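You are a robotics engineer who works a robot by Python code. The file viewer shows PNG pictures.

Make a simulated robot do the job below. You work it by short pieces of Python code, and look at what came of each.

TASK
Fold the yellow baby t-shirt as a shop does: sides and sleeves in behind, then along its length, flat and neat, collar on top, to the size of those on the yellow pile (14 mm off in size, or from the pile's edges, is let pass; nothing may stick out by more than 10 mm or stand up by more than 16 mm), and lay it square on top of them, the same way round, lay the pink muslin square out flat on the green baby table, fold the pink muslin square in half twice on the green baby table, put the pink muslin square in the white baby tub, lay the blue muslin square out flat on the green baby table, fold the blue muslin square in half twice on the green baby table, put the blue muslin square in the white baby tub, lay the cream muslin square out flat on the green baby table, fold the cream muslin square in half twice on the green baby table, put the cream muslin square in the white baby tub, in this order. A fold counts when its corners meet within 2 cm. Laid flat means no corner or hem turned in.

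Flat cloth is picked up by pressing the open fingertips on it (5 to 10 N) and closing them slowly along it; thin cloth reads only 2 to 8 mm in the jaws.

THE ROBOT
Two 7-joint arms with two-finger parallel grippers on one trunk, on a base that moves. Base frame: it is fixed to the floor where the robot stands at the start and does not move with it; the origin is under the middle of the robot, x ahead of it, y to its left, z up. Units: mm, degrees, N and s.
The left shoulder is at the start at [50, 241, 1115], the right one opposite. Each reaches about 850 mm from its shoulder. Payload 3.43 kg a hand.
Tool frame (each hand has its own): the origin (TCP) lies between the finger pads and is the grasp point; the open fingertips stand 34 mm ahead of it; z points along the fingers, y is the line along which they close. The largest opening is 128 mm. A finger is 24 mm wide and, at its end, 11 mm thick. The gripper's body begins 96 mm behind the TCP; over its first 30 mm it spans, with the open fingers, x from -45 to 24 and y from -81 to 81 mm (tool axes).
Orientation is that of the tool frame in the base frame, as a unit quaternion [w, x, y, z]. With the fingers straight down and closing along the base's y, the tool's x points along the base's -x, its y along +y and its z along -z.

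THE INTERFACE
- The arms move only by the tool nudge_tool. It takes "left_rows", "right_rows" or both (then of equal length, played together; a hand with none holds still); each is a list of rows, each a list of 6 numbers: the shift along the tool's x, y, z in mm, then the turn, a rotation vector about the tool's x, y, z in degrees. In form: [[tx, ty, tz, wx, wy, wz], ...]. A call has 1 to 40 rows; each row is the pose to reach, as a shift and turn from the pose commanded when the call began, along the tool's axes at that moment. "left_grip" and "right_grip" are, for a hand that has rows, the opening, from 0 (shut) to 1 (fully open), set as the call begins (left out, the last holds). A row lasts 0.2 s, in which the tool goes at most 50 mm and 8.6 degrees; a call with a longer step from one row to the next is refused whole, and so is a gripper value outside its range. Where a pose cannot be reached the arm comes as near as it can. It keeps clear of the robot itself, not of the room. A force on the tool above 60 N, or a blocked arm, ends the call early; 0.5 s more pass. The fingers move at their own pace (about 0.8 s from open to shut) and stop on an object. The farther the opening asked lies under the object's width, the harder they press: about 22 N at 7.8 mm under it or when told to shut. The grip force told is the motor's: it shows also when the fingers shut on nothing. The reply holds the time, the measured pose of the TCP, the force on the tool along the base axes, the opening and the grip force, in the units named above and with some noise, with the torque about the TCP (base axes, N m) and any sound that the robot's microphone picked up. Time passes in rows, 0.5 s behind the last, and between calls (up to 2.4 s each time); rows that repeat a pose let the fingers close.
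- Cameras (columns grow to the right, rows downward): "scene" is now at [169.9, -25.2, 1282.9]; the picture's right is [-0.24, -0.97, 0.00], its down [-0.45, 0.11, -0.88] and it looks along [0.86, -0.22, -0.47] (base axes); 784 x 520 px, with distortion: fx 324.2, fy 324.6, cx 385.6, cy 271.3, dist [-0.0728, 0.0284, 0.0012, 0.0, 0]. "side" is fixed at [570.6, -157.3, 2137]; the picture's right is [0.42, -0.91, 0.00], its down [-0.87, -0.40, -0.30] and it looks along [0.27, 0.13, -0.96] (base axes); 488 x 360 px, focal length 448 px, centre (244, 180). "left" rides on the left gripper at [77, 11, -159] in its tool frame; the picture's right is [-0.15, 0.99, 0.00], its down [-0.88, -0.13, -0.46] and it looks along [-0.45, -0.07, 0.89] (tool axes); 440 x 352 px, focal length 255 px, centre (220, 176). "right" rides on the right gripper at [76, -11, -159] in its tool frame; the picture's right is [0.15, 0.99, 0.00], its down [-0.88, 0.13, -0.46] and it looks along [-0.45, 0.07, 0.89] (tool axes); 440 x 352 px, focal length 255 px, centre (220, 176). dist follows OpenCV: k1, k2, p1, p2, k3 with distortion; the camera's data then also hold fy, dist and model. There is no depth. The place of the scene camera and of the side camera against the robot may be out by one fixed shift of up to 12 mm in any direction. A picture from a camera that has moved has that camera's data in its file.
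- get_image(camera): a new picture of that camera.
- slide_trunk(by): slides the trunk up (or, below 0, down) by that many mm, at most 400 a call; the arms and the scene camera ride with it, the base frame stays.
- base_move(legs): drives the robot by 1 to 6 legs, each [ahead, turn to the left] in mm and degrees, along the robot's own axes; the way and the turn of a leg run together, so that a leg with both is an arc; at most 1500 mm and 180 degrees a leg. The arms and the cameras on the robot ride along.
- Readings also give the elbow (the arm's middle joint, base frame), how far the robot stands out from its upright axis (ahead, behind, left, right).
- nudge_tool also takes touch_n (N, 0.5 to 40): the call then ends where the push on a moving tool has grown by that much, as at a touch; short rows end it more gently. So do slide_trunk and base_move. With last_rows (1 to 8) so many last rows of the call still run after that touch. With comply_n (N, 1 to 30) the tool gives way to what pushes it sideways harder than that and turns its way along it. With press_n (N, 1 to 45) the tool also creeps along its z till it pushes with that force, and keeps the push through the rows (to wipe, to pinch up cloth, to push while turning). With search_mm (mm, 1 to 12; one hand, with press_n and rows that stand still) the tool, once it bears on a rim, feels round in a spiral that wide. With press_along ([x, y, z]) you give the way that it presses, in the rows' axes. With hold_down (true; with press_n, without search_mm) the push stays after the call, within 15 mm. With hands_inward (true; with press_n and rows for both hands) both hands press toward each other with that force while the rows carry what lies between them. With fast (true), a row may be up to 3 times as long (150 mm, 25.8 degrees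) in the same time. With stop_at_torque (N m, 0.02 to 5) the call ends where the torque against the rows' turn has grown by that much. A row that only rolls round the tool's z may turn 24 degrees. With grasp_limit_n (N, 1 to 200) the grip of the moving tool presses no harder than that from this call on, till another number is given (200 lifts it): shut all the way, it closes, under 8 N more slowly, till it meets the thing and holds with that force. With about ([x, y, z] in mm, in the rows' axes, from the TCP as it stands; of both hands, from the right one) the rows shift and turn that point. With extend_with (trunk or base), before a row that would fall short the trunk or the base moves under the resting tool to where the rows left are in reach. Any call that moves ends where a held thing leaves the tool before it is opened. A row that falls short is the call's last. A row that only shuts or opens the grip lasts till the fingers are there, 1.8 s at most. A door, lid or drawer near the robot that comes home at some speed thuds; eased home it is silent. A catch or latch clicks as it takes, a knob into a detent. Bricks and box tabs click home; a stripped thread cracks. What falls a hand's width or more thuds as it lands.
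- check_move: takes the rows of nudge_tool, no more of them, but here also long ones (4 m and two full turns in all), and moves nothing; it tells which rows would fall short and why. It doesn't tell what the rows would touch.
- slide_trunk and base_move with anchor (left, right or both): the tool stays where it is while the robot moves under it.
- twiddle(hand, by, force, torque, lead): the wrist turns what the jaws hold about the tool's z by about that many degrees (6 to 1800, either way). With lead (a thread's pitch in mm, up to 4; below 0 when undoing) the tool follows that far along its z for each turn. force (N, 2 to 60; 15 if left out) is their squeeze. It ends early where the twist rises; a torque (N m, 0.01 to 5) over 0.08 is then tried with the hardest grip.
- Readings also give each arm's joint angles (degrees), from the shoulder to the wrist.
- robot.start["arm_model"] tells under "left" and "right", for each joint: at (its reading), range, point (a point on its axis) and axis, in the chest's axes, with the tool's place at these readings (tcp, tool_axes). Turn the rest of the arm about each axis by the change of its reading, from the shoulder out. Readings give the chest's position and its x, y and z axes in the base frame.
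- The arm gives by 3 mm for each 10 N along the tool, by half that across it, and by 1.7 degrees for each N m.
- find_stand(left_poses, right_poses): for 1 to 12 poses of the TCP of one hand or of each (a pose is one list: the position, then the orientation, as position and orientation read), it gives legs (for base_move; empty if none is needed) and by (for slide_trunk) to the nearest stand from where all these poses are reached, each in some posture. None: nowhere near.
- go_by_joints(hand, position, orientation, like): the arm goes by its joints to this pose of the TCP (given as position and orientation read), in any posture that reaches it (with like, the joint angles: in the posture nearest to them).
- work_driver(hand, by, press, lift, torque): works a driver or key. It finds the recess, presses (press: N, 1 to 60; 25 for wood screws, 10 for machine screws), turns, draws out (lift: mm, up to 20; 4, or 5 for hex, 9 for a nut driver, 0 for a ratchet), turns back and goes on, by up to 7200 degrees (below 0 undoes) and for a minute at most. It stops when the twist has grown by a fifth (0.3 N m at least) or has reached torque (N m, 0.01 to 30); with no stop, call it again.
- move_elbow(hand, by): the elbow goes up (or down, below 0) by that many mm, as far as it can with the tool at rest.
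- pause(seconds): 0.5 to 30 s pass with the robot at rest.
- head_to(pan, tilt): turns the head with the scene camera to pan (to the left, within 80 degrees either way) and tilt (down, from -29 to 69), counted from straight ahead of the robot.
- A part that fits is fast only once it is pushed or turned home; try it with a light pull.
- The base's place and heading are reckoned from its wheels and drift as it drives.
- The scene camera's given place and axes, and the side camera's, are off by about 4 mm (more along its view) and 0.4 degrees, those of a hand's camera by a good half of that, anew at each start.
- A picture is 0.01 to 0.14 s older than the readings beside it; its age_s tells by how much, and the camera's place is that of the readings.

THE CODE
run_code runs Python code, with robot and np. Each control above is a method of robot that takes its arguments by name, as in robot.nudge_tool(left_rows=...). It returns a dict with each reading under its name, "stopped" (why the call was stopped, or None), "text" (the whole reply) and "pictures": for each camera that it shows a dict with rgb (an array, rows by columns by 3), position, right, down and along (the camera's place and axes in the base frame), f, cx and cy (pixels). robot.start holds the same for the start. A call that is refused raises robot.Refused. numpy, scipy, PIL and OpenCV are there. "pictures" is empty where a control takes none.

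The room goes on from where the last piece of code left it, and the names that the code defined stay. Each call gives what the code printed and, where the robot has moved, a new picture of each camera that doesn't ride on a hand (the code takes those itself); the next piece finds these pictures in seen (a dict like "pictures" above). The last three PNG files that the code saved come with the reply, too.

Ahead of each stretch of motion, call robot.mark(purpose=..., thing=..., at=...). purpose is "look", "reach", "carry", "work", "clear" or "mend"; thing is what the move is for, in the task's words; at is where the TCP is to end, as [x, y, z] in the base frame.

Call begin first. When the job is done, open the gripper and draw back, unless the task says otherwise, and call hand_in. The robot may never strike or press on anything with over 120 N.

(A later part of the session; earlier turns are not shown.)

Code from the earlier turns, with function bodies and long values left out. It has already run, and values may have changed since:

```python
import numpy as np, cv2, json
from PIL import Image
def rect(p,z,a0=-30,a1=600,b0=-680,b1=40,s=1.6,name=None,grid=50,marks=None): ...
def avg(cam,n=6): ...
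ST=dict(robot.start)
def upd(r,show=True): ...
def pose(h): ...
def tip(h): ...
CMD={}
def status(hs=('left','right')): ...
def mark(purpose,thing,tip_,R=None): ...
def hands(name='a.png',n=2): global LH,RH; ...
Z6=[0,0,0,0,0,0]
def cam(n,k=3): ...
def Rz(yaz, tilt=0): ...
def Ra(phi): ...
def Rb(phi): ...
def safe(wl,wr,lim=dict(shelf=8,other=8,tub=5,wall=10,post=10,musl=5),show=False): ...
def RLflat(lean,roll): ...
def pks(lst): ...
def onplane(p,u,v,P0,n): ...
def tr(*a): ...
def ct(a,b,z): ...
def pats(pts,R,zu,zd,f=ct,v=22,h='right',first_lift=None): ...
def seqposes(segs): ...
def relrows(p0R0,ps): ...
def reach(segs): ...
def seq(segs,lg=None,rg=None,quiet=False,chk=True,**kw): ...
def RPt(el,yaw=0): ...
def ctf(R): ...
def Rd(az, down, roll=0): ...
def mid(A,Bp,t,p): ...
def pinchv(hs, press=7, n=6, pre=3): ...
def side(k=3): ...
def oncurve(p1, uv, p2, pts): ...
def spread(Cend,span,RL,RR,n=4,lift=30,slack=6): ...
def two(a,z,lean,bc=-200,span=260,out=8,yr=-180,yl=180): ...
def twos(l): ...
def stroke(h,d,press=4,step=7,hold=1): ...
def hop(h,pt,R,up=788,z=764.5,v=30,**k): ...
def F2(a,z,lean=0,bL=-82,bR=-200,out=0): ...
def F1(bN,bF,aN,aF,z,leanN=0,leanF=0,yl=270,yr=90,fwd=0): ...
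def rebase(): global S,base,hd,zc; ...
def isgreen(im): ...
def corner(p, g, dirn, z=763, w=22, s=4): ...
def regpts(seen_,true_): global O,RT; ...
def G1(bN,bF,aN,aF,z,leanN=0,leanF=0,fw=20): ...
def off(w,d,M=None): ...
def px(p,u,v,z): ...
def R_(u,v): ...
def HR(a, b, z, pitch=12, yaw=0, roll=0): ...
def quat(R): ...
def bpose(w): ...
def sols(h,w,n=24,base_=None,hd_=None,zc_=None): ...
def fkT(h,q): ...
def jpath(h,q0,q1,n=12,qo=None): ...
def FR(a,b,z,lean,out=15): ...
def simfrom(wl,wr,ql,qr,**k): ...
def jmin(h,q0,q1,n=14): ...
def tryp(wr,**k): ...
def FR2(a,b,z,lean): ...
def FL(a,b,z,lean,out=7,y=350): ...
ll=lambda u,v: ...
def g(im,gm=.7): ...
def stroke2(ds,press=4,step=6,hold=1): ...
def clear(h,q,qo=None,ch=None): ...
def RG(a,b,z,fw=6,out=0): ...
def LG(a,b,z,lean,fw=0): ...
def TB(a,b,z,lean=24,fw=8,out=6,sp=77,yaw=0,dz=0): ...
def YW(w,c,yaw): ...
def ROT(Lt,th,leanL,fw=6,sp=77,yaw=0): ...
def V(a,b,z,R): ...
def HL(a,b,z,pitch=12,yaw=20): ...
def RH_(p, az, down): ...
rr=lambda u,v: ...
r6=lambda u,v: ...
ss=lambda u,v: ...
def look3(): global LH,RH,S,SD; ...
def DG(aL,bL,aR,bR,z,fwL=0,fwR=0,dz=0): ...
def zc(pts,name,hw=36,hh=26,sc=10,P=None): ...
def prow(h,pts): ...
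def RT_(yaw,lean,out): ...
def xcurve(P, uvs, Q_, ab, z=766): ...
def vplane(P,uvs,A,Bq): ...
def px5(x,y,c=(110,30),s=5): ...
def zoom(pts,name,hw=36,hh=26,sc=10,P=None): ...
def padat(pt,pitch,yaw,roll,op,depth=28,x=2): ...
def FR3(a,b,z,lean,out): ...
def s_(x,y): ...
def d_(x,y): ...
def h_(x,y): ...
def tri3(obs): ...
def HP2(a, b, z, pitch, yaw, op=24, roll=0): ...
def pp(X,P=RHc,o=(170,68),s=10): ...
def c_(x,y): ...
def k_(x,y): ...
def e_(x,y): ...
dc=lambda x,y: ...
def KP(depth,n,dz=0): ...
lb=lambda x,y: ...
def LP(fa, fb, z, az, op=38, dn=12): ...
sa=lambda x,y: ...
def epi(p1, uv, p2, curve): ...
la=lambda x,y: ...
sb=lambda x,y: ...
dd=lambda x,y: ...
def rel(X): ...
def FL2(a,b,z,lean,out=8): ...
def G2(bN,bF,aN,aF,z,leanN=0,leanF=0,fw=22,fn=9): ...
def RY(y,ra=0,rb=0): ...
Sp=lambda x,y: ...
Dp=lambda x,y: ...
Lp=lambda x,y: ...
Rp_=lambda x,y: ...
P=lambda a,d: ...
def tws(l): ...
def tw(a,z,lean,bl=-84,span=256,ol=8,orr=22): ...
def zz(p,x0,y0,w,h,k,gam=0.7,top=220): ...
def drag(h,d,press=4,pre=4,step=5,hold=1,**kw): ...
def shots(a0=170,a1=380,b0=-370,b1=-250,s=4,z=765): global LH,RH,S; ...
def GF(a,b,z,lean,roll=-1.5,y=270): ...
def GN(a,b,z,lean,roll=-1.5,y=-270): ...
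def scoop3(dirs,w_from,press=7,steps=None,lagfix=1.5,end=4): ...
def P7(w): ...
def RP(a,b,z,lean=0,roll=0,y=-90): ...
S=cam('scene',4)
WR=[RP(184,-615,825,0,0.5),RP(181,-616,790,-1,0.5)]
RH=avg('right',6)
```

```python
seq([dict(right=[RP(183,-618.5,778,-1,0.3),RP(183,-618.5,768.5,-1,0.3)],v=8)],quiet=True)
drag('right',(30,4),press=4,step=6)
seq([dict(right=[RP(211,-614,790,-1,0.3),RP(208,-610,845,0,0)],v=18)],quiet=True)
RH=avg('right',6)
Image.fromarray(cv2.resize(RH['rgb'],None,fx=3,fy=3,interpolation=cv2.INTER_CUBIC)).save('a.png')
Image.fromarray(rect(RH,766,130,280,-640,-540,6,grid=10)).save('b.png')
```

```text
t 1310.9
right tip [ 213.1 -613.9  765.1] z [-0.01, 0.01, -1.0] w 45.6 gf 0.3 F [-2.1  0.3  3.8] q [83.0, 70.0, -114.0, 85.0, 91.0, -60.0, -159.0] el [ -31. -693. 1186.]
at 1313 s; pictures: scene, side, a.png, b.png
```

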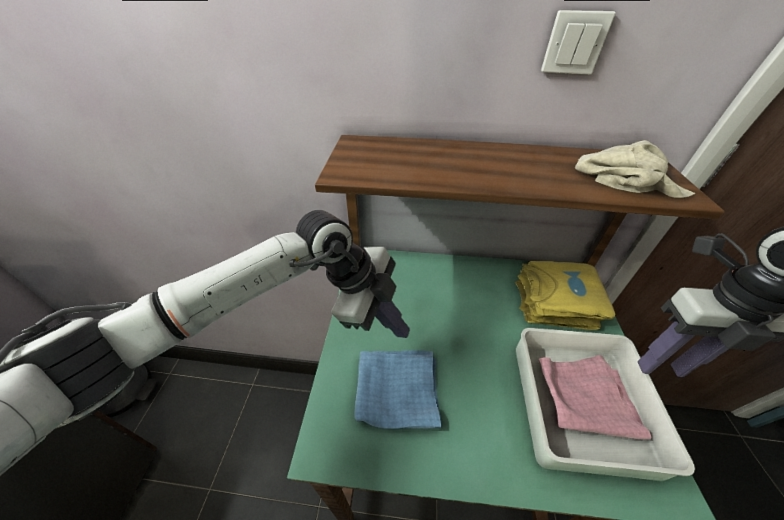

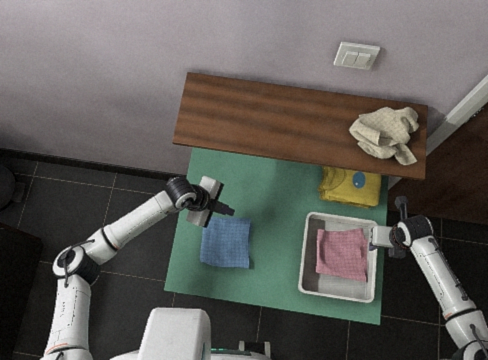

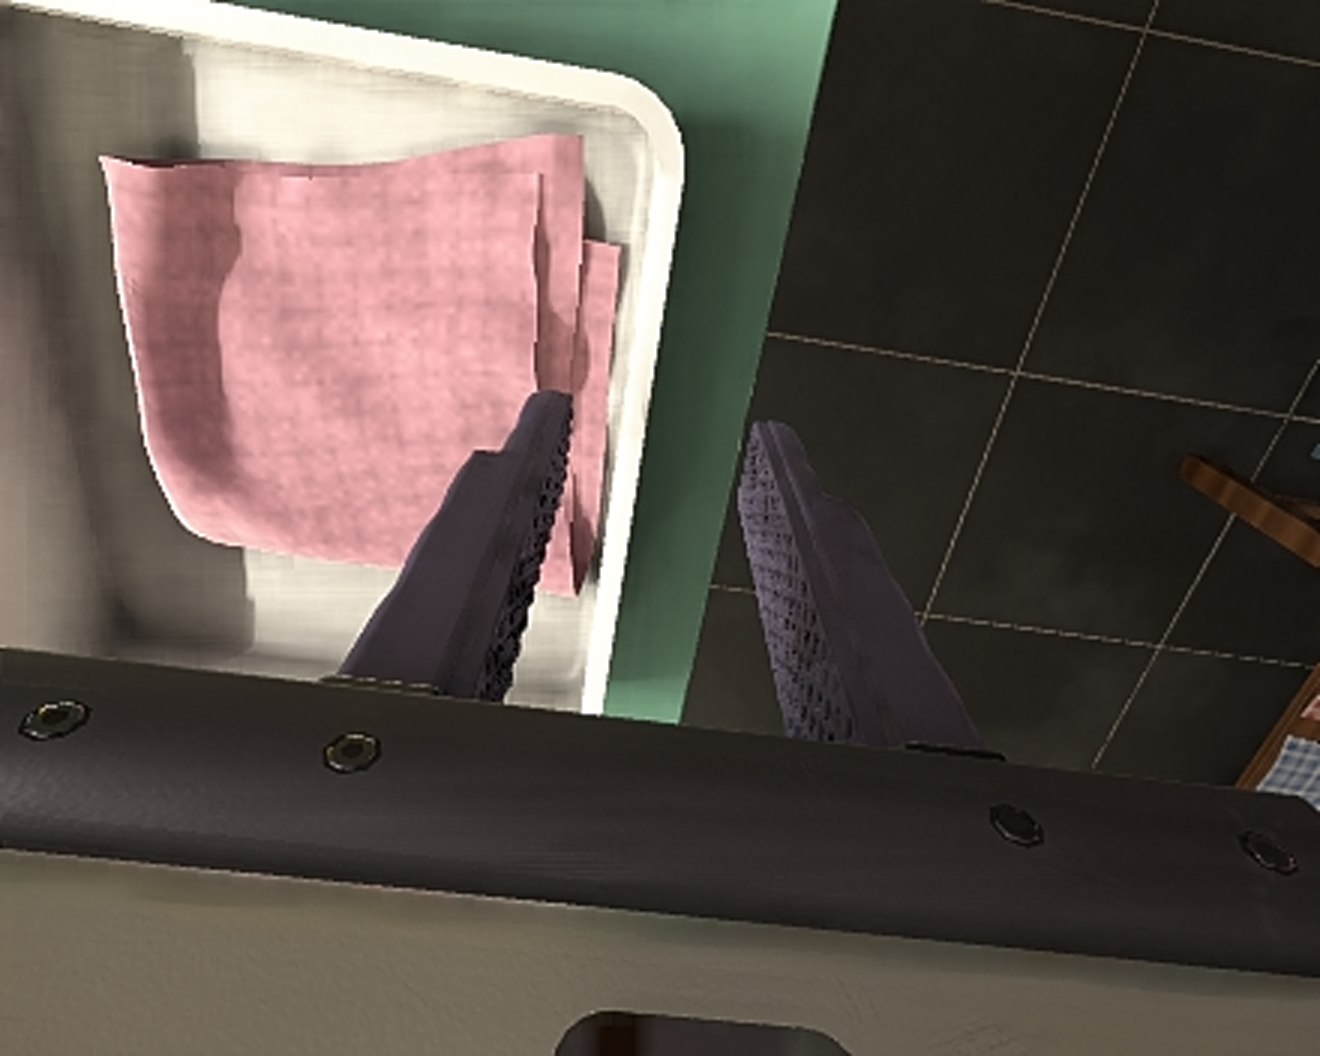

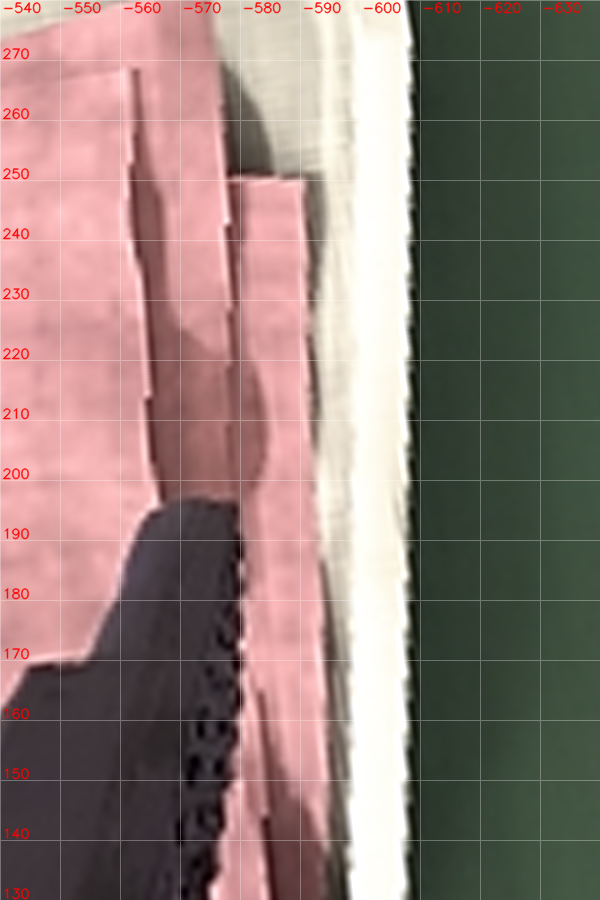

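```python
WR=[RP(212,-560,880,1,0,-100),RP(222,-400,885,0,1,-145),RP(234,-250,830,-2,1,-178),FR3(236,-217,790,-3,1)]
WL=[FL(250,-150,822,3,27,348),FL(240,-125,820,0,30,353),FL(233,-112,812,-3,30,355),FL(231,-112,795,-3,30,355)]
safe(WL,WR)
mark('reach','blue muslin square',(236,-217,764),WR[-1][1])
seq([dict(left=WL,right=WR,v=30)],lg=44,rg=52)
hands('a.png'); shots(150,290,-260,-70,3.2,765)
```

```text
{'shelf': 32.0, 'musl': 67.0, 'tub': 21.0, 'table': 27.0, 'wall': 237.0, 'post': 218.0, 'pile': 110.0, 'other': 82.0}
t 1317.0 rows 19
left tip [ 230.5 -112.   795. ] z [-0.04, -0.5, -0.86] w 44.4 gf 0.0 F [-1.5  0.6  1.1] q [52.0, 24.0, -62.0, 76.0, -99.0, 75.0, 120.0] el [  -8.  192. 1037.]
right tip [ 236.4 -217.5  789.1] z [-0.05, 0.01, -1.0] w 51.6 gf 0.1 F [-1.1  1.9 -0.3] q [82.0, 19.0, -106.0, 79.0, 90.0, -71.0, -24.0] el [ 123. -472. 1162.]
at 1317 s; pictures: scene, side, a.png, b.png
```

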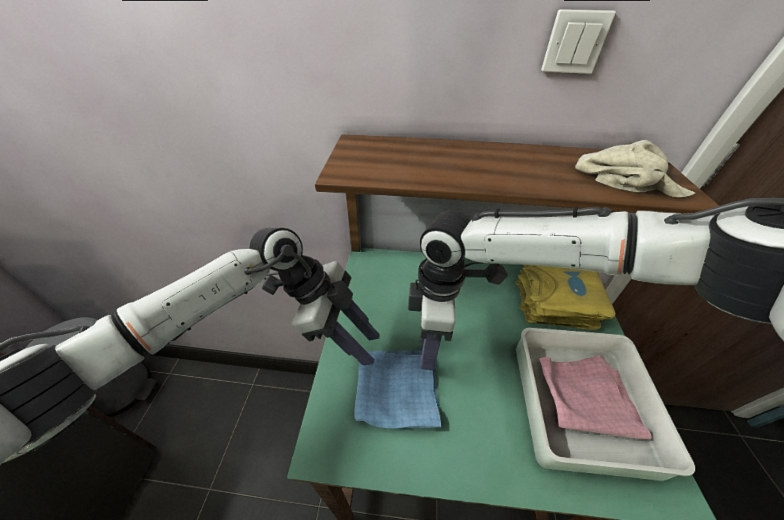

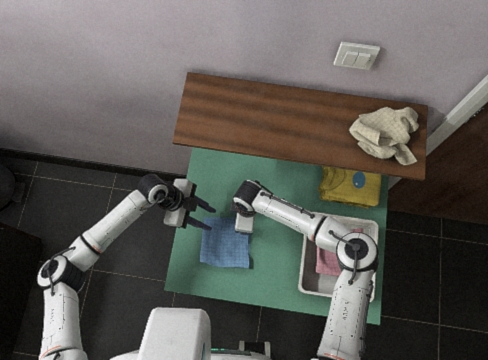

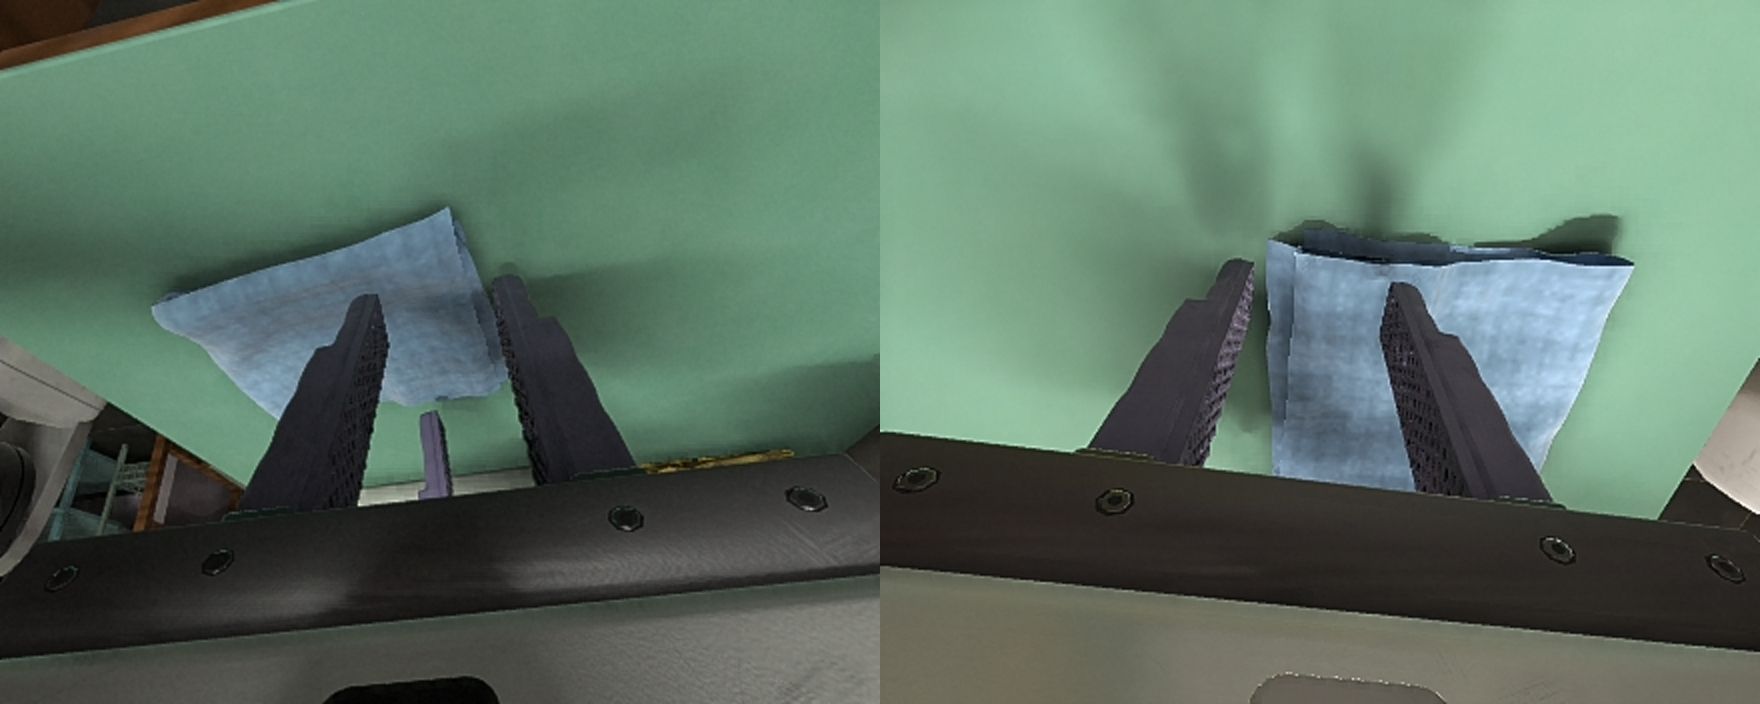

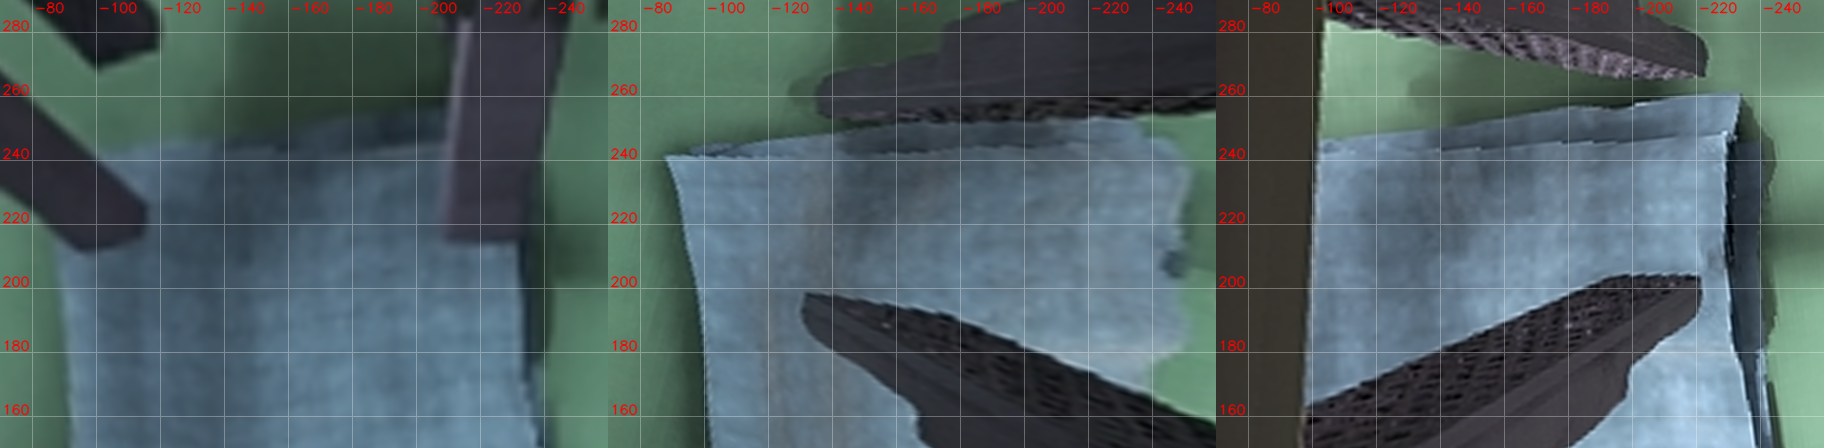

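```python
def scoop4(dirs,w_from,press=7,wend=2.0,lag=2.0,rate=2.9,wstop=5):
    n=int(round((w_from-wend)/rate)); a={}
    for h,d in dirs.items():
        p,R=pose(h); u=R.T@np.array(d,float)
        a[h+'_rows']=[[float(x) for x in u*(lag+min(rate*k,w_from-wstop)/2)]+[0,0,0] for k in range(1,n+1)]; a[h+'_grip']=0.; CMD[h]=None
    t0=ST['t']; r=upd(robot.nudge_tool(**a,press_n=press)); print('took',round(ST['t']-t0,1)); status(dirs.keys()); return r
seq([dict(left=[FL(238,-111,770.5,-3,30,355)],right=[FR3(238,-218,766,-3,1)],v=10)],lg=52,quiet=True)
upd(robot.nudge_tool(left_rows=[Z6]*4,right_rows=[Z6]*4,press_n=7)); CMD['left']=CMD['right']=None; status()
hands('c.png')
scoop4({'left':(-1,0,0),'right':(-1,0,0)},52)
hands('a.png'); shots(80,290,-260,-70,3,765)
```

```text
left tip [ 236.8 -113.3  767.8] z [-0.04, -0.5, -0.86] w 52.2 gf 0.0 F [-0.8 -1.   2.4] q [51.0, 21.0, -63.0, 70.0, -100.0, 72.0, 116.0] el [  -7.  179. 1029.]
right tip [ 238.8 -219.3  761.6] z [-0.05, 0.01, -1.0] w 51.2 gf 0.1 F [-2.4 -2.2  7.3] q [79.0, 18.0, -107.0, 75.0, 88.0, -68.0, -25.0] el [ 121. -466. 1146.]
took 3.8
left tip [ 214.3 -115.1  768. ] z [-0.03, -0.51, -0.86] w 2.2 gf 21.8 F [ 2.7 -0.9  8.1] q [49.0, 25.0, -63.0, 77.0, -101.0, 71.0, 120.0] el [ -21.  195. 1024.]
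right tip [ 216.1 -218.   762.4] z [-0.05, 0.02, -1.0] w 7.8 gf 20.7 F [2.7 0.1 6.4] q [79.0, 20.0, -107.0, 82.0, 86.0, -68.0, -21.0] el [ 119. -478. 1146.]
at 1323 s; pictures: scene, side, c.png, a.png, b.png
```

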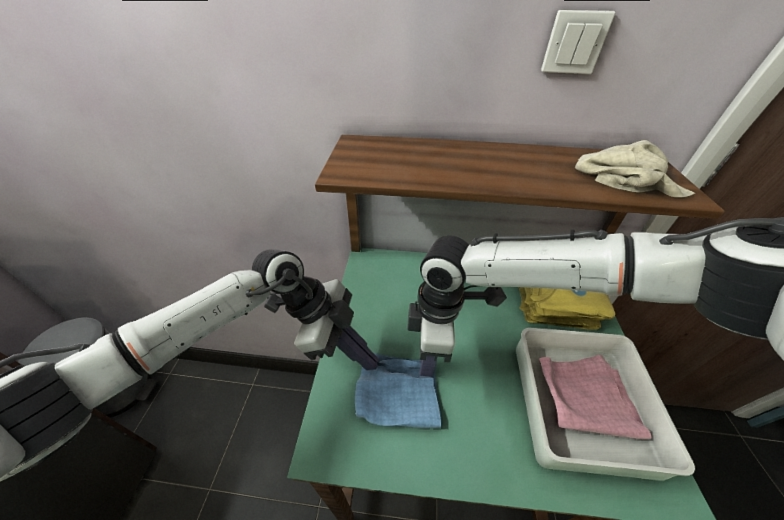

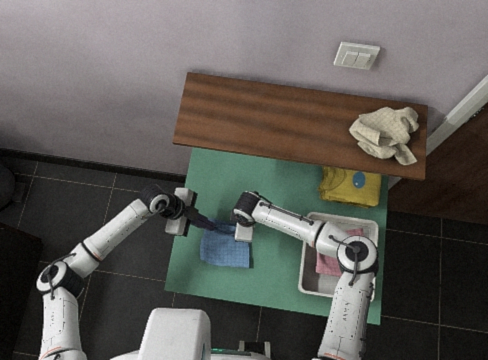

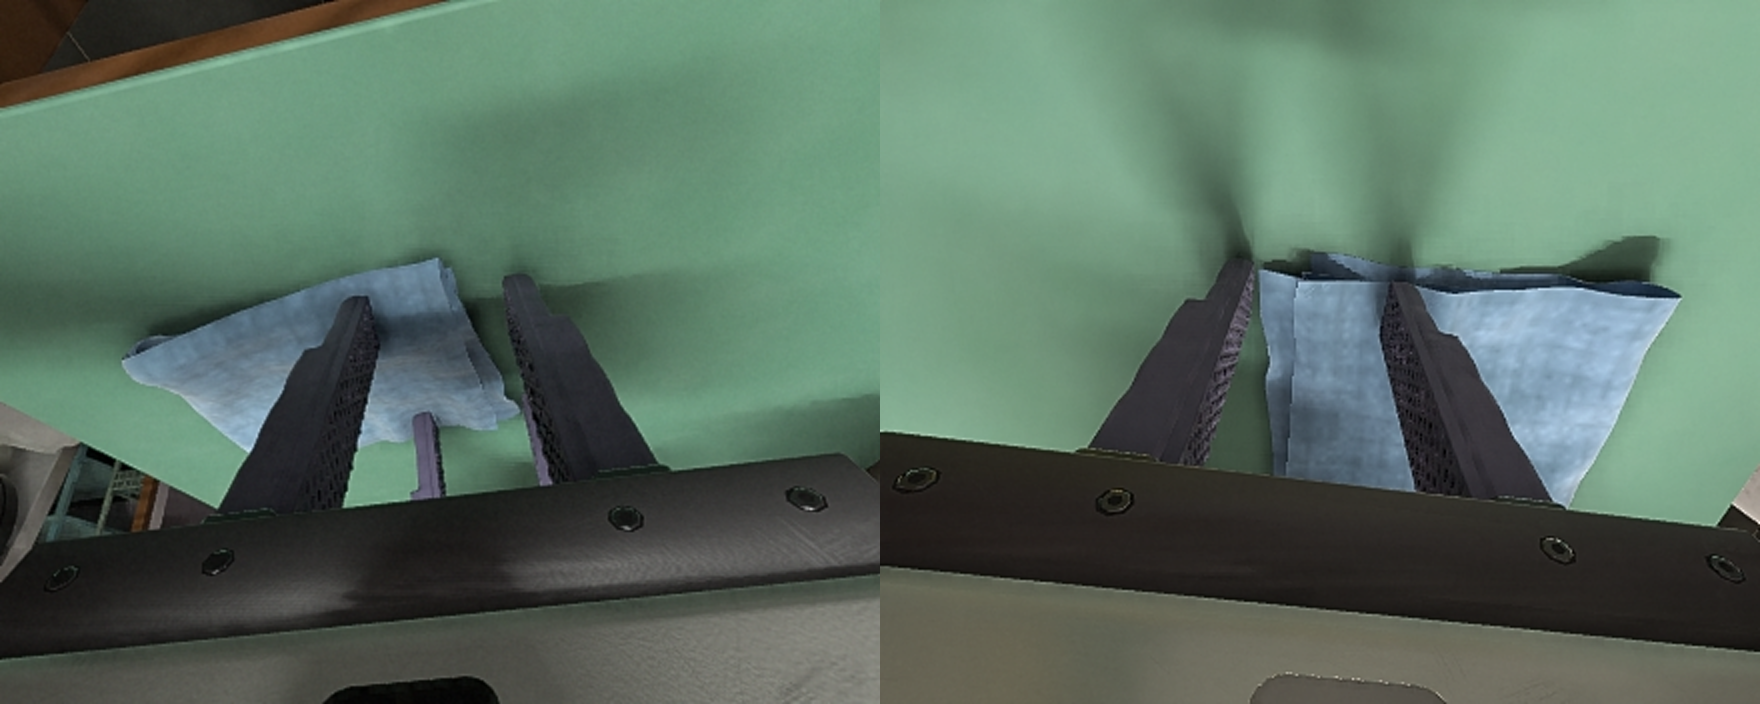

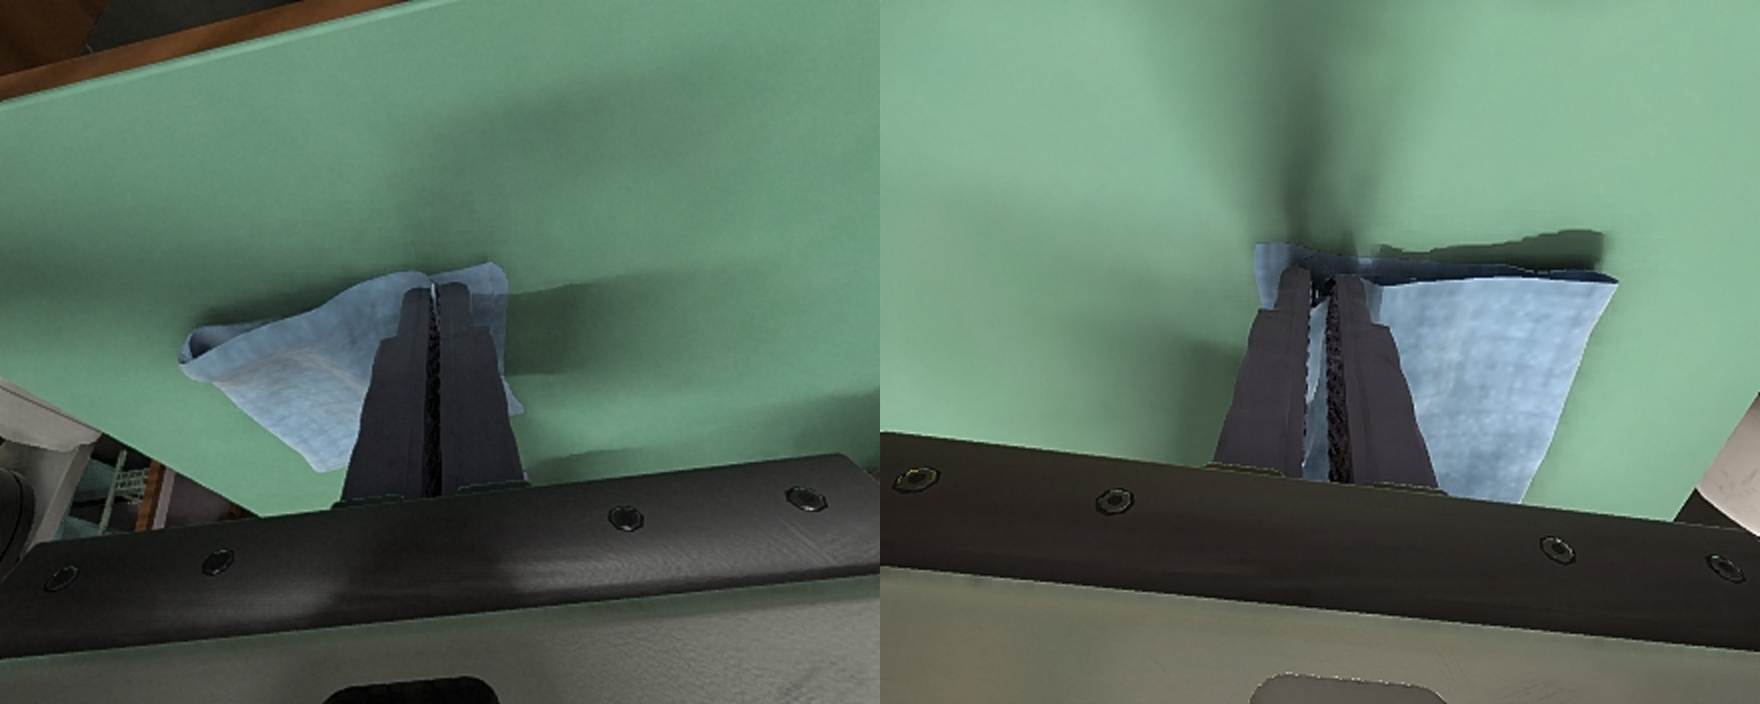

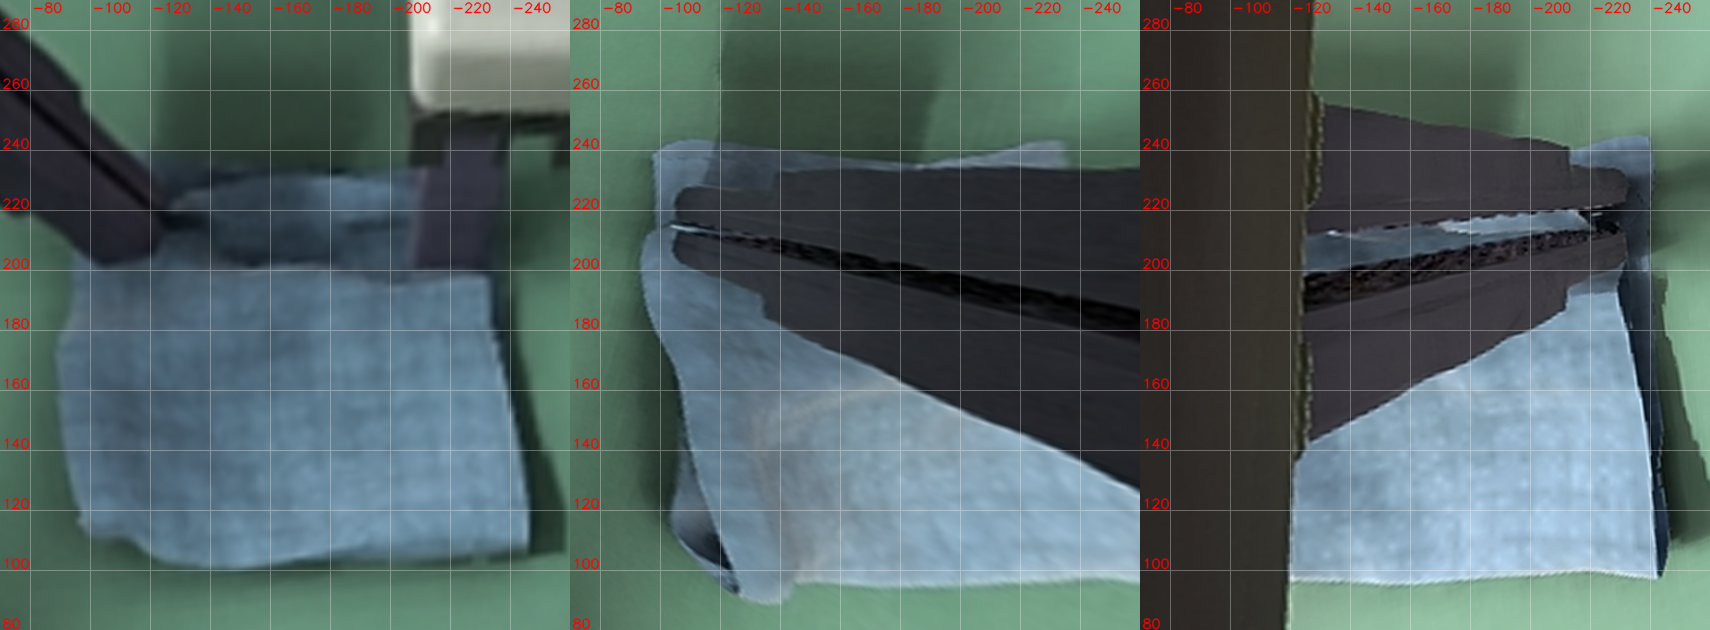

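```python
RH=avg('right',10); LH=avg('left',8)
Image.fromarray(np.hstack([zz(RH,178,112,80,60,11,gam=0.55,top=190),zz(LH,190,122,80,60,11,gam=0.7,top=200)])).save('a.png')
```

```text
at 1323 s; pictures: a.png
```

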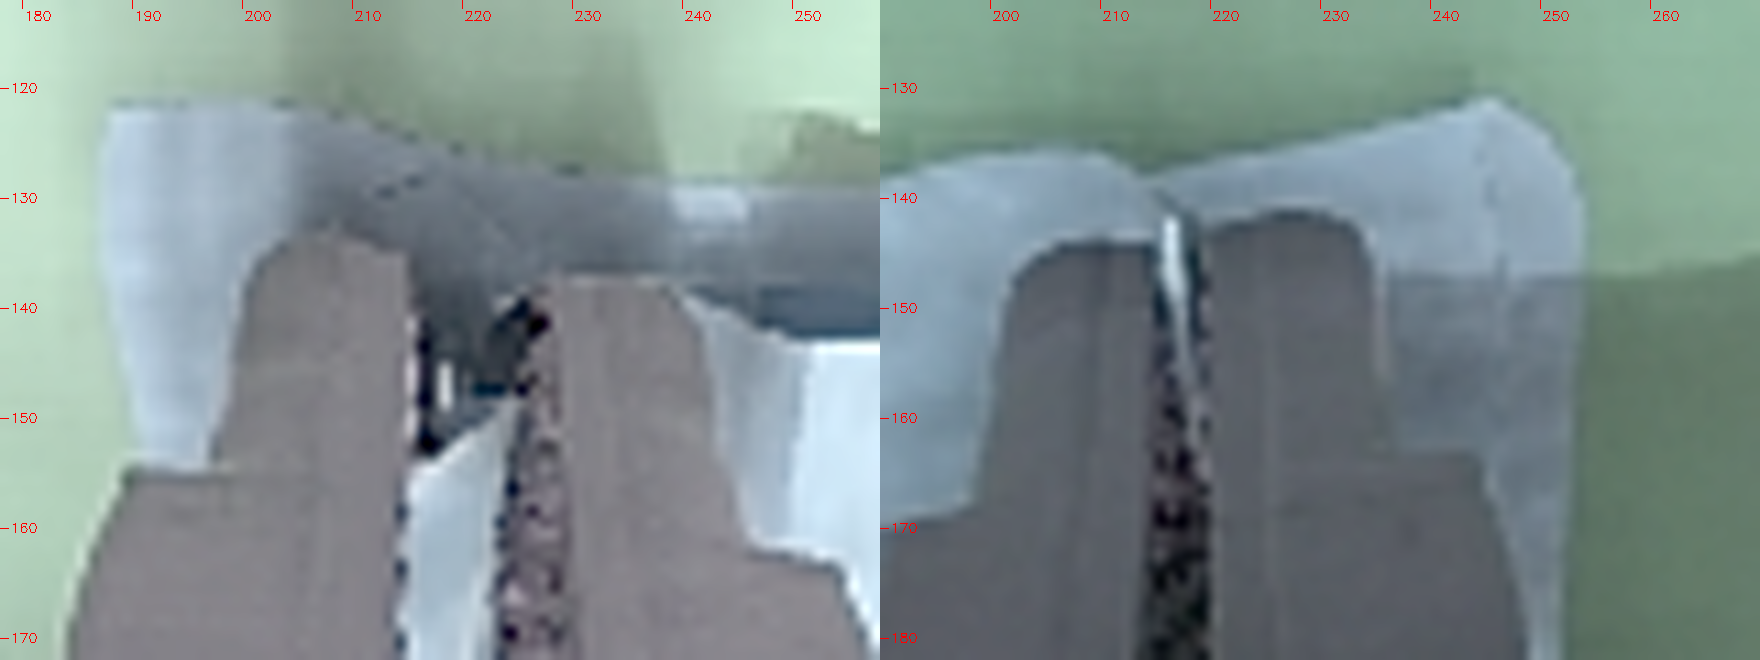

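```python
PF={'left':lambda a,lean:FL(a,-114,768,lean,30,355),'right':lambda a,lean:FR3(a,-218,762,lean,1)}
VS={'left':(2.2,-2),'right':(7.8,-3)}
def vstep(steps,press=7,sgn=1,hs=('left','right'),last=3):
    # steps: (opening, lean); the pinning finger (near one for sgn=1) stays put
    for w,lean in steps:
        a={}
        for h in hs:
            w0,l0=VS[h]; we=max(w,4)
            t0,R0=PF[h](sgn*w0/2,l0); t1,R1=PF[h](sgn*we/2,lean)
            row=relrows((t0-34*R0[:,2],R0),[(t1-34*R1[:,2],R1)])
            a[h+'_rows']=row*(last if w==0 else 1); a[h+'_grip']=float(w/128); VS[h]=(we,lean); CMD[h]=None
        r=upd(robot.nudge_tool(**a,press_n=press))
        print(round(ST['t'],1),w,[(tip(h).round(1).tolist(),ST[h+'_width'],round(float(np.degrees(np.arctan2(pose(h)[1][0,2],-pose(h)[1][2,2]))),1),ST[h+'_ft_force'][2]) for h in hs])
vstep([(16,-2),(25,-1),(35,-1),(35,-4)],press=6)
hands('a.png'); shots(80,290,-260,-70,3,765)
```

```text
1324.0 16 [([218.0, -115.2, 767.8], 16.0, -3.0, 10.7), ([217.4, -218.0, 762.3], 16.0, -2.0, 7.6)]
1324.9 25 [([222.5, -115.0, 768.0], 25.2, -2.0, 6.6), ([221.7, -217.8, 762.5], 25.0, -1.1, 5.0)]
1325.8 35 [([228.1, -115.0, 767.9], 35.2, -2.1, 6.7), ([227.1, -218.4, 762.3], 34.8, -1.1, 5.1)]
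1326.5 35 [([228.0, -114.6, 767.2], 35.0, -4.9, 5.5), ([227.2, -218.5, 762.1], 34.8, -4.1, 5.7)]
at 1326 s; pictures: scene, side, a.png, b.png
```

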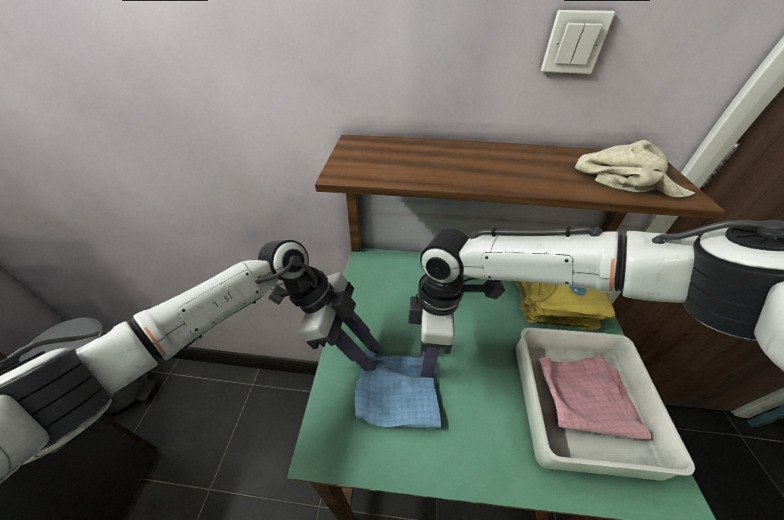

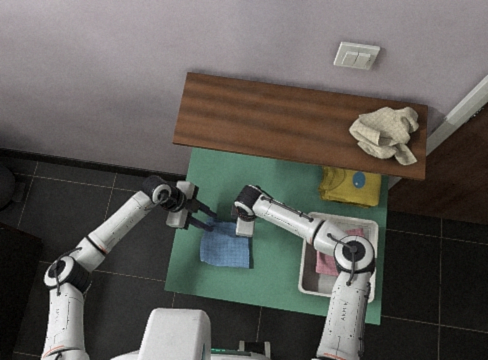

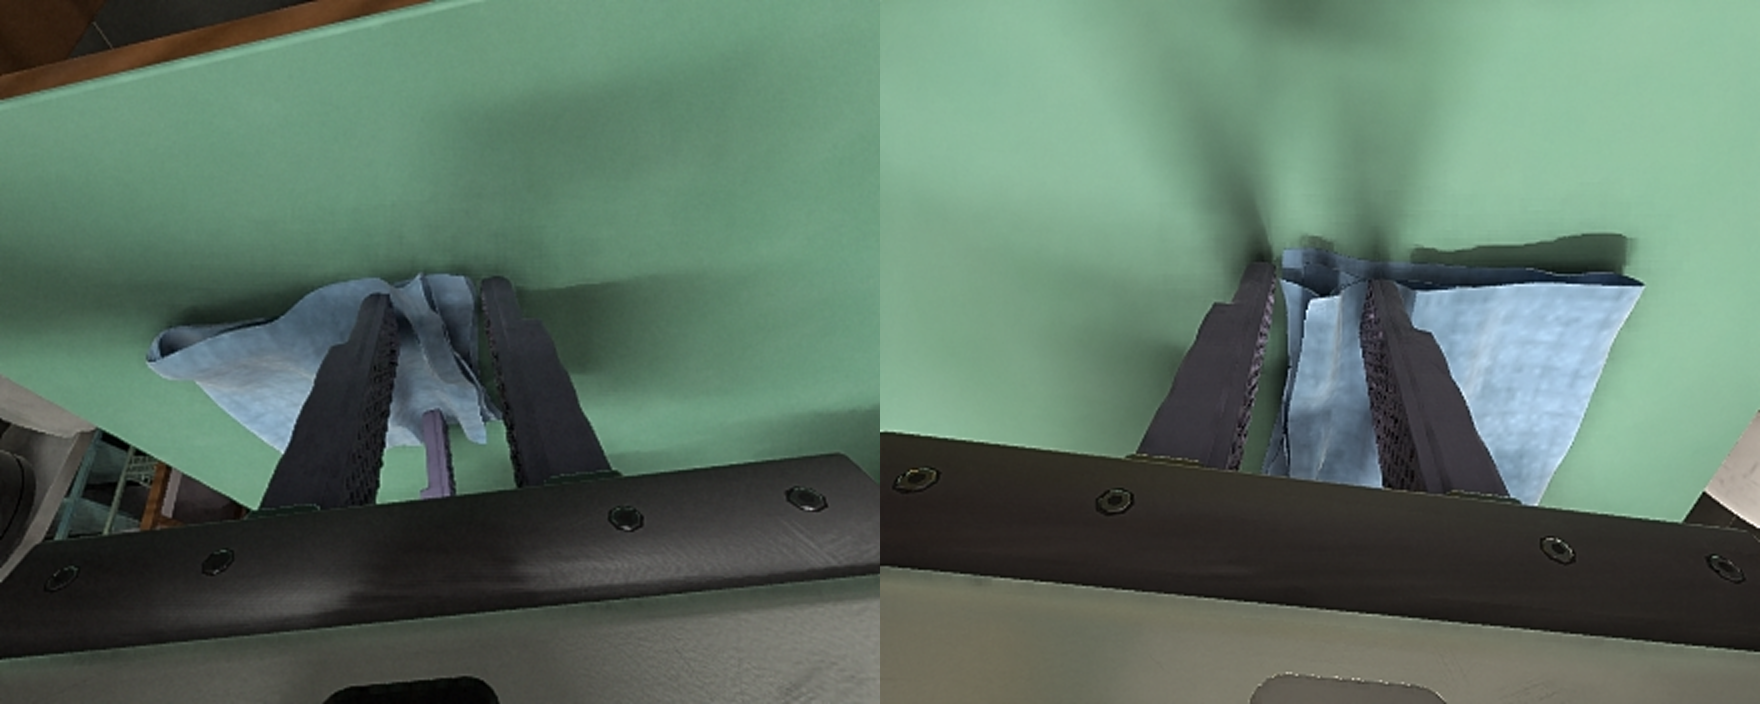

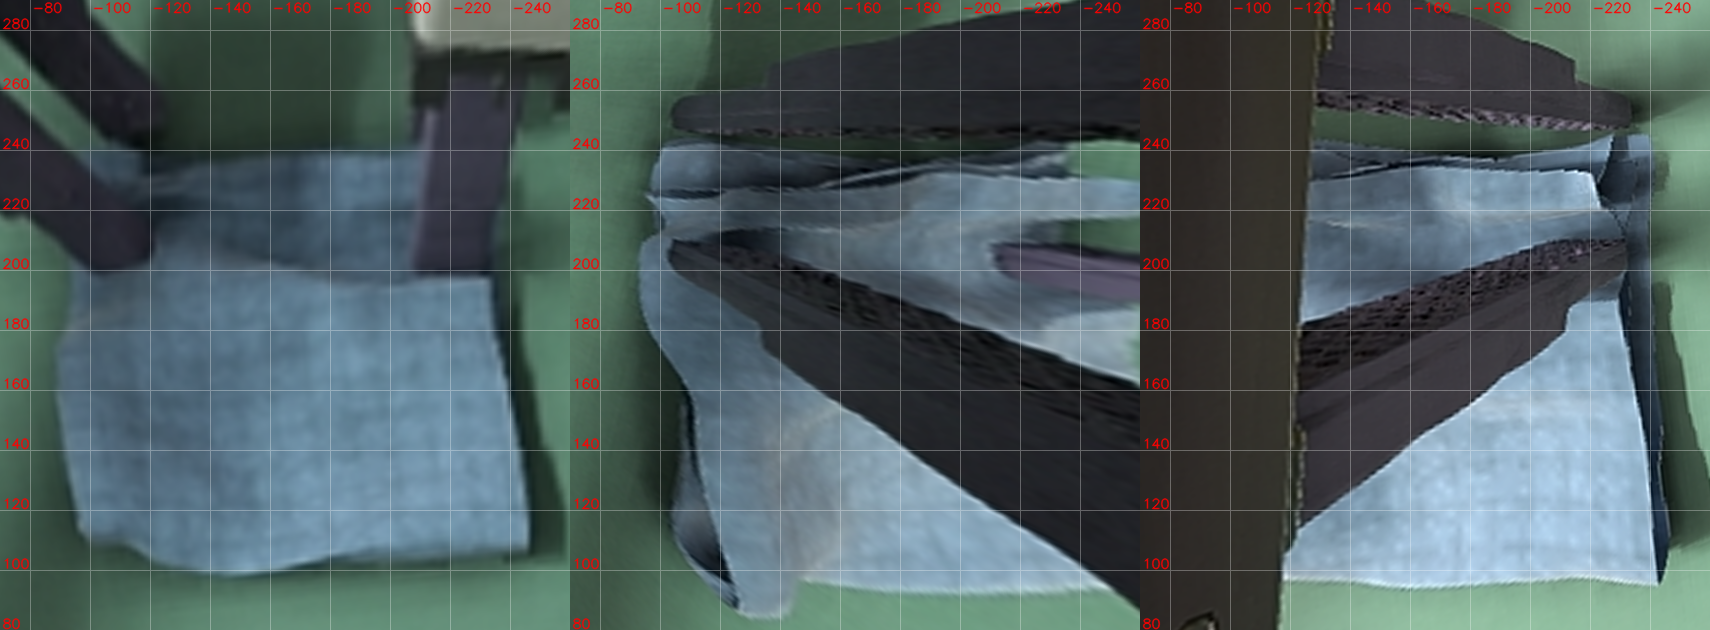

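```python
vstep([(27,-4.8),(19,-5.8)],press=8)
hands('a.png')
Image.fromarray(np.hstack([zz(RH,178,112,80,60,11,gam=0.55,top=190),zz(LH,190,122,80,60,11,gam=0.7,top=200)])).save('b.png')
```

```text
1327.1 27 [([224.9, -114.5, 767.1], 26.8, -5.8, 5.4), ([226.4, -218.3, 761.8], 26.0, -4.2, 7.0)]
1328.0 19 [([221.2, -114.5, 767.3], 17.2, -6.6, 8.4), ([221.2, -218.2, 761.8], 17.2, -5.2, 6.9)]
at 1328 s; pictures: scene, side, a.png, b.png
```

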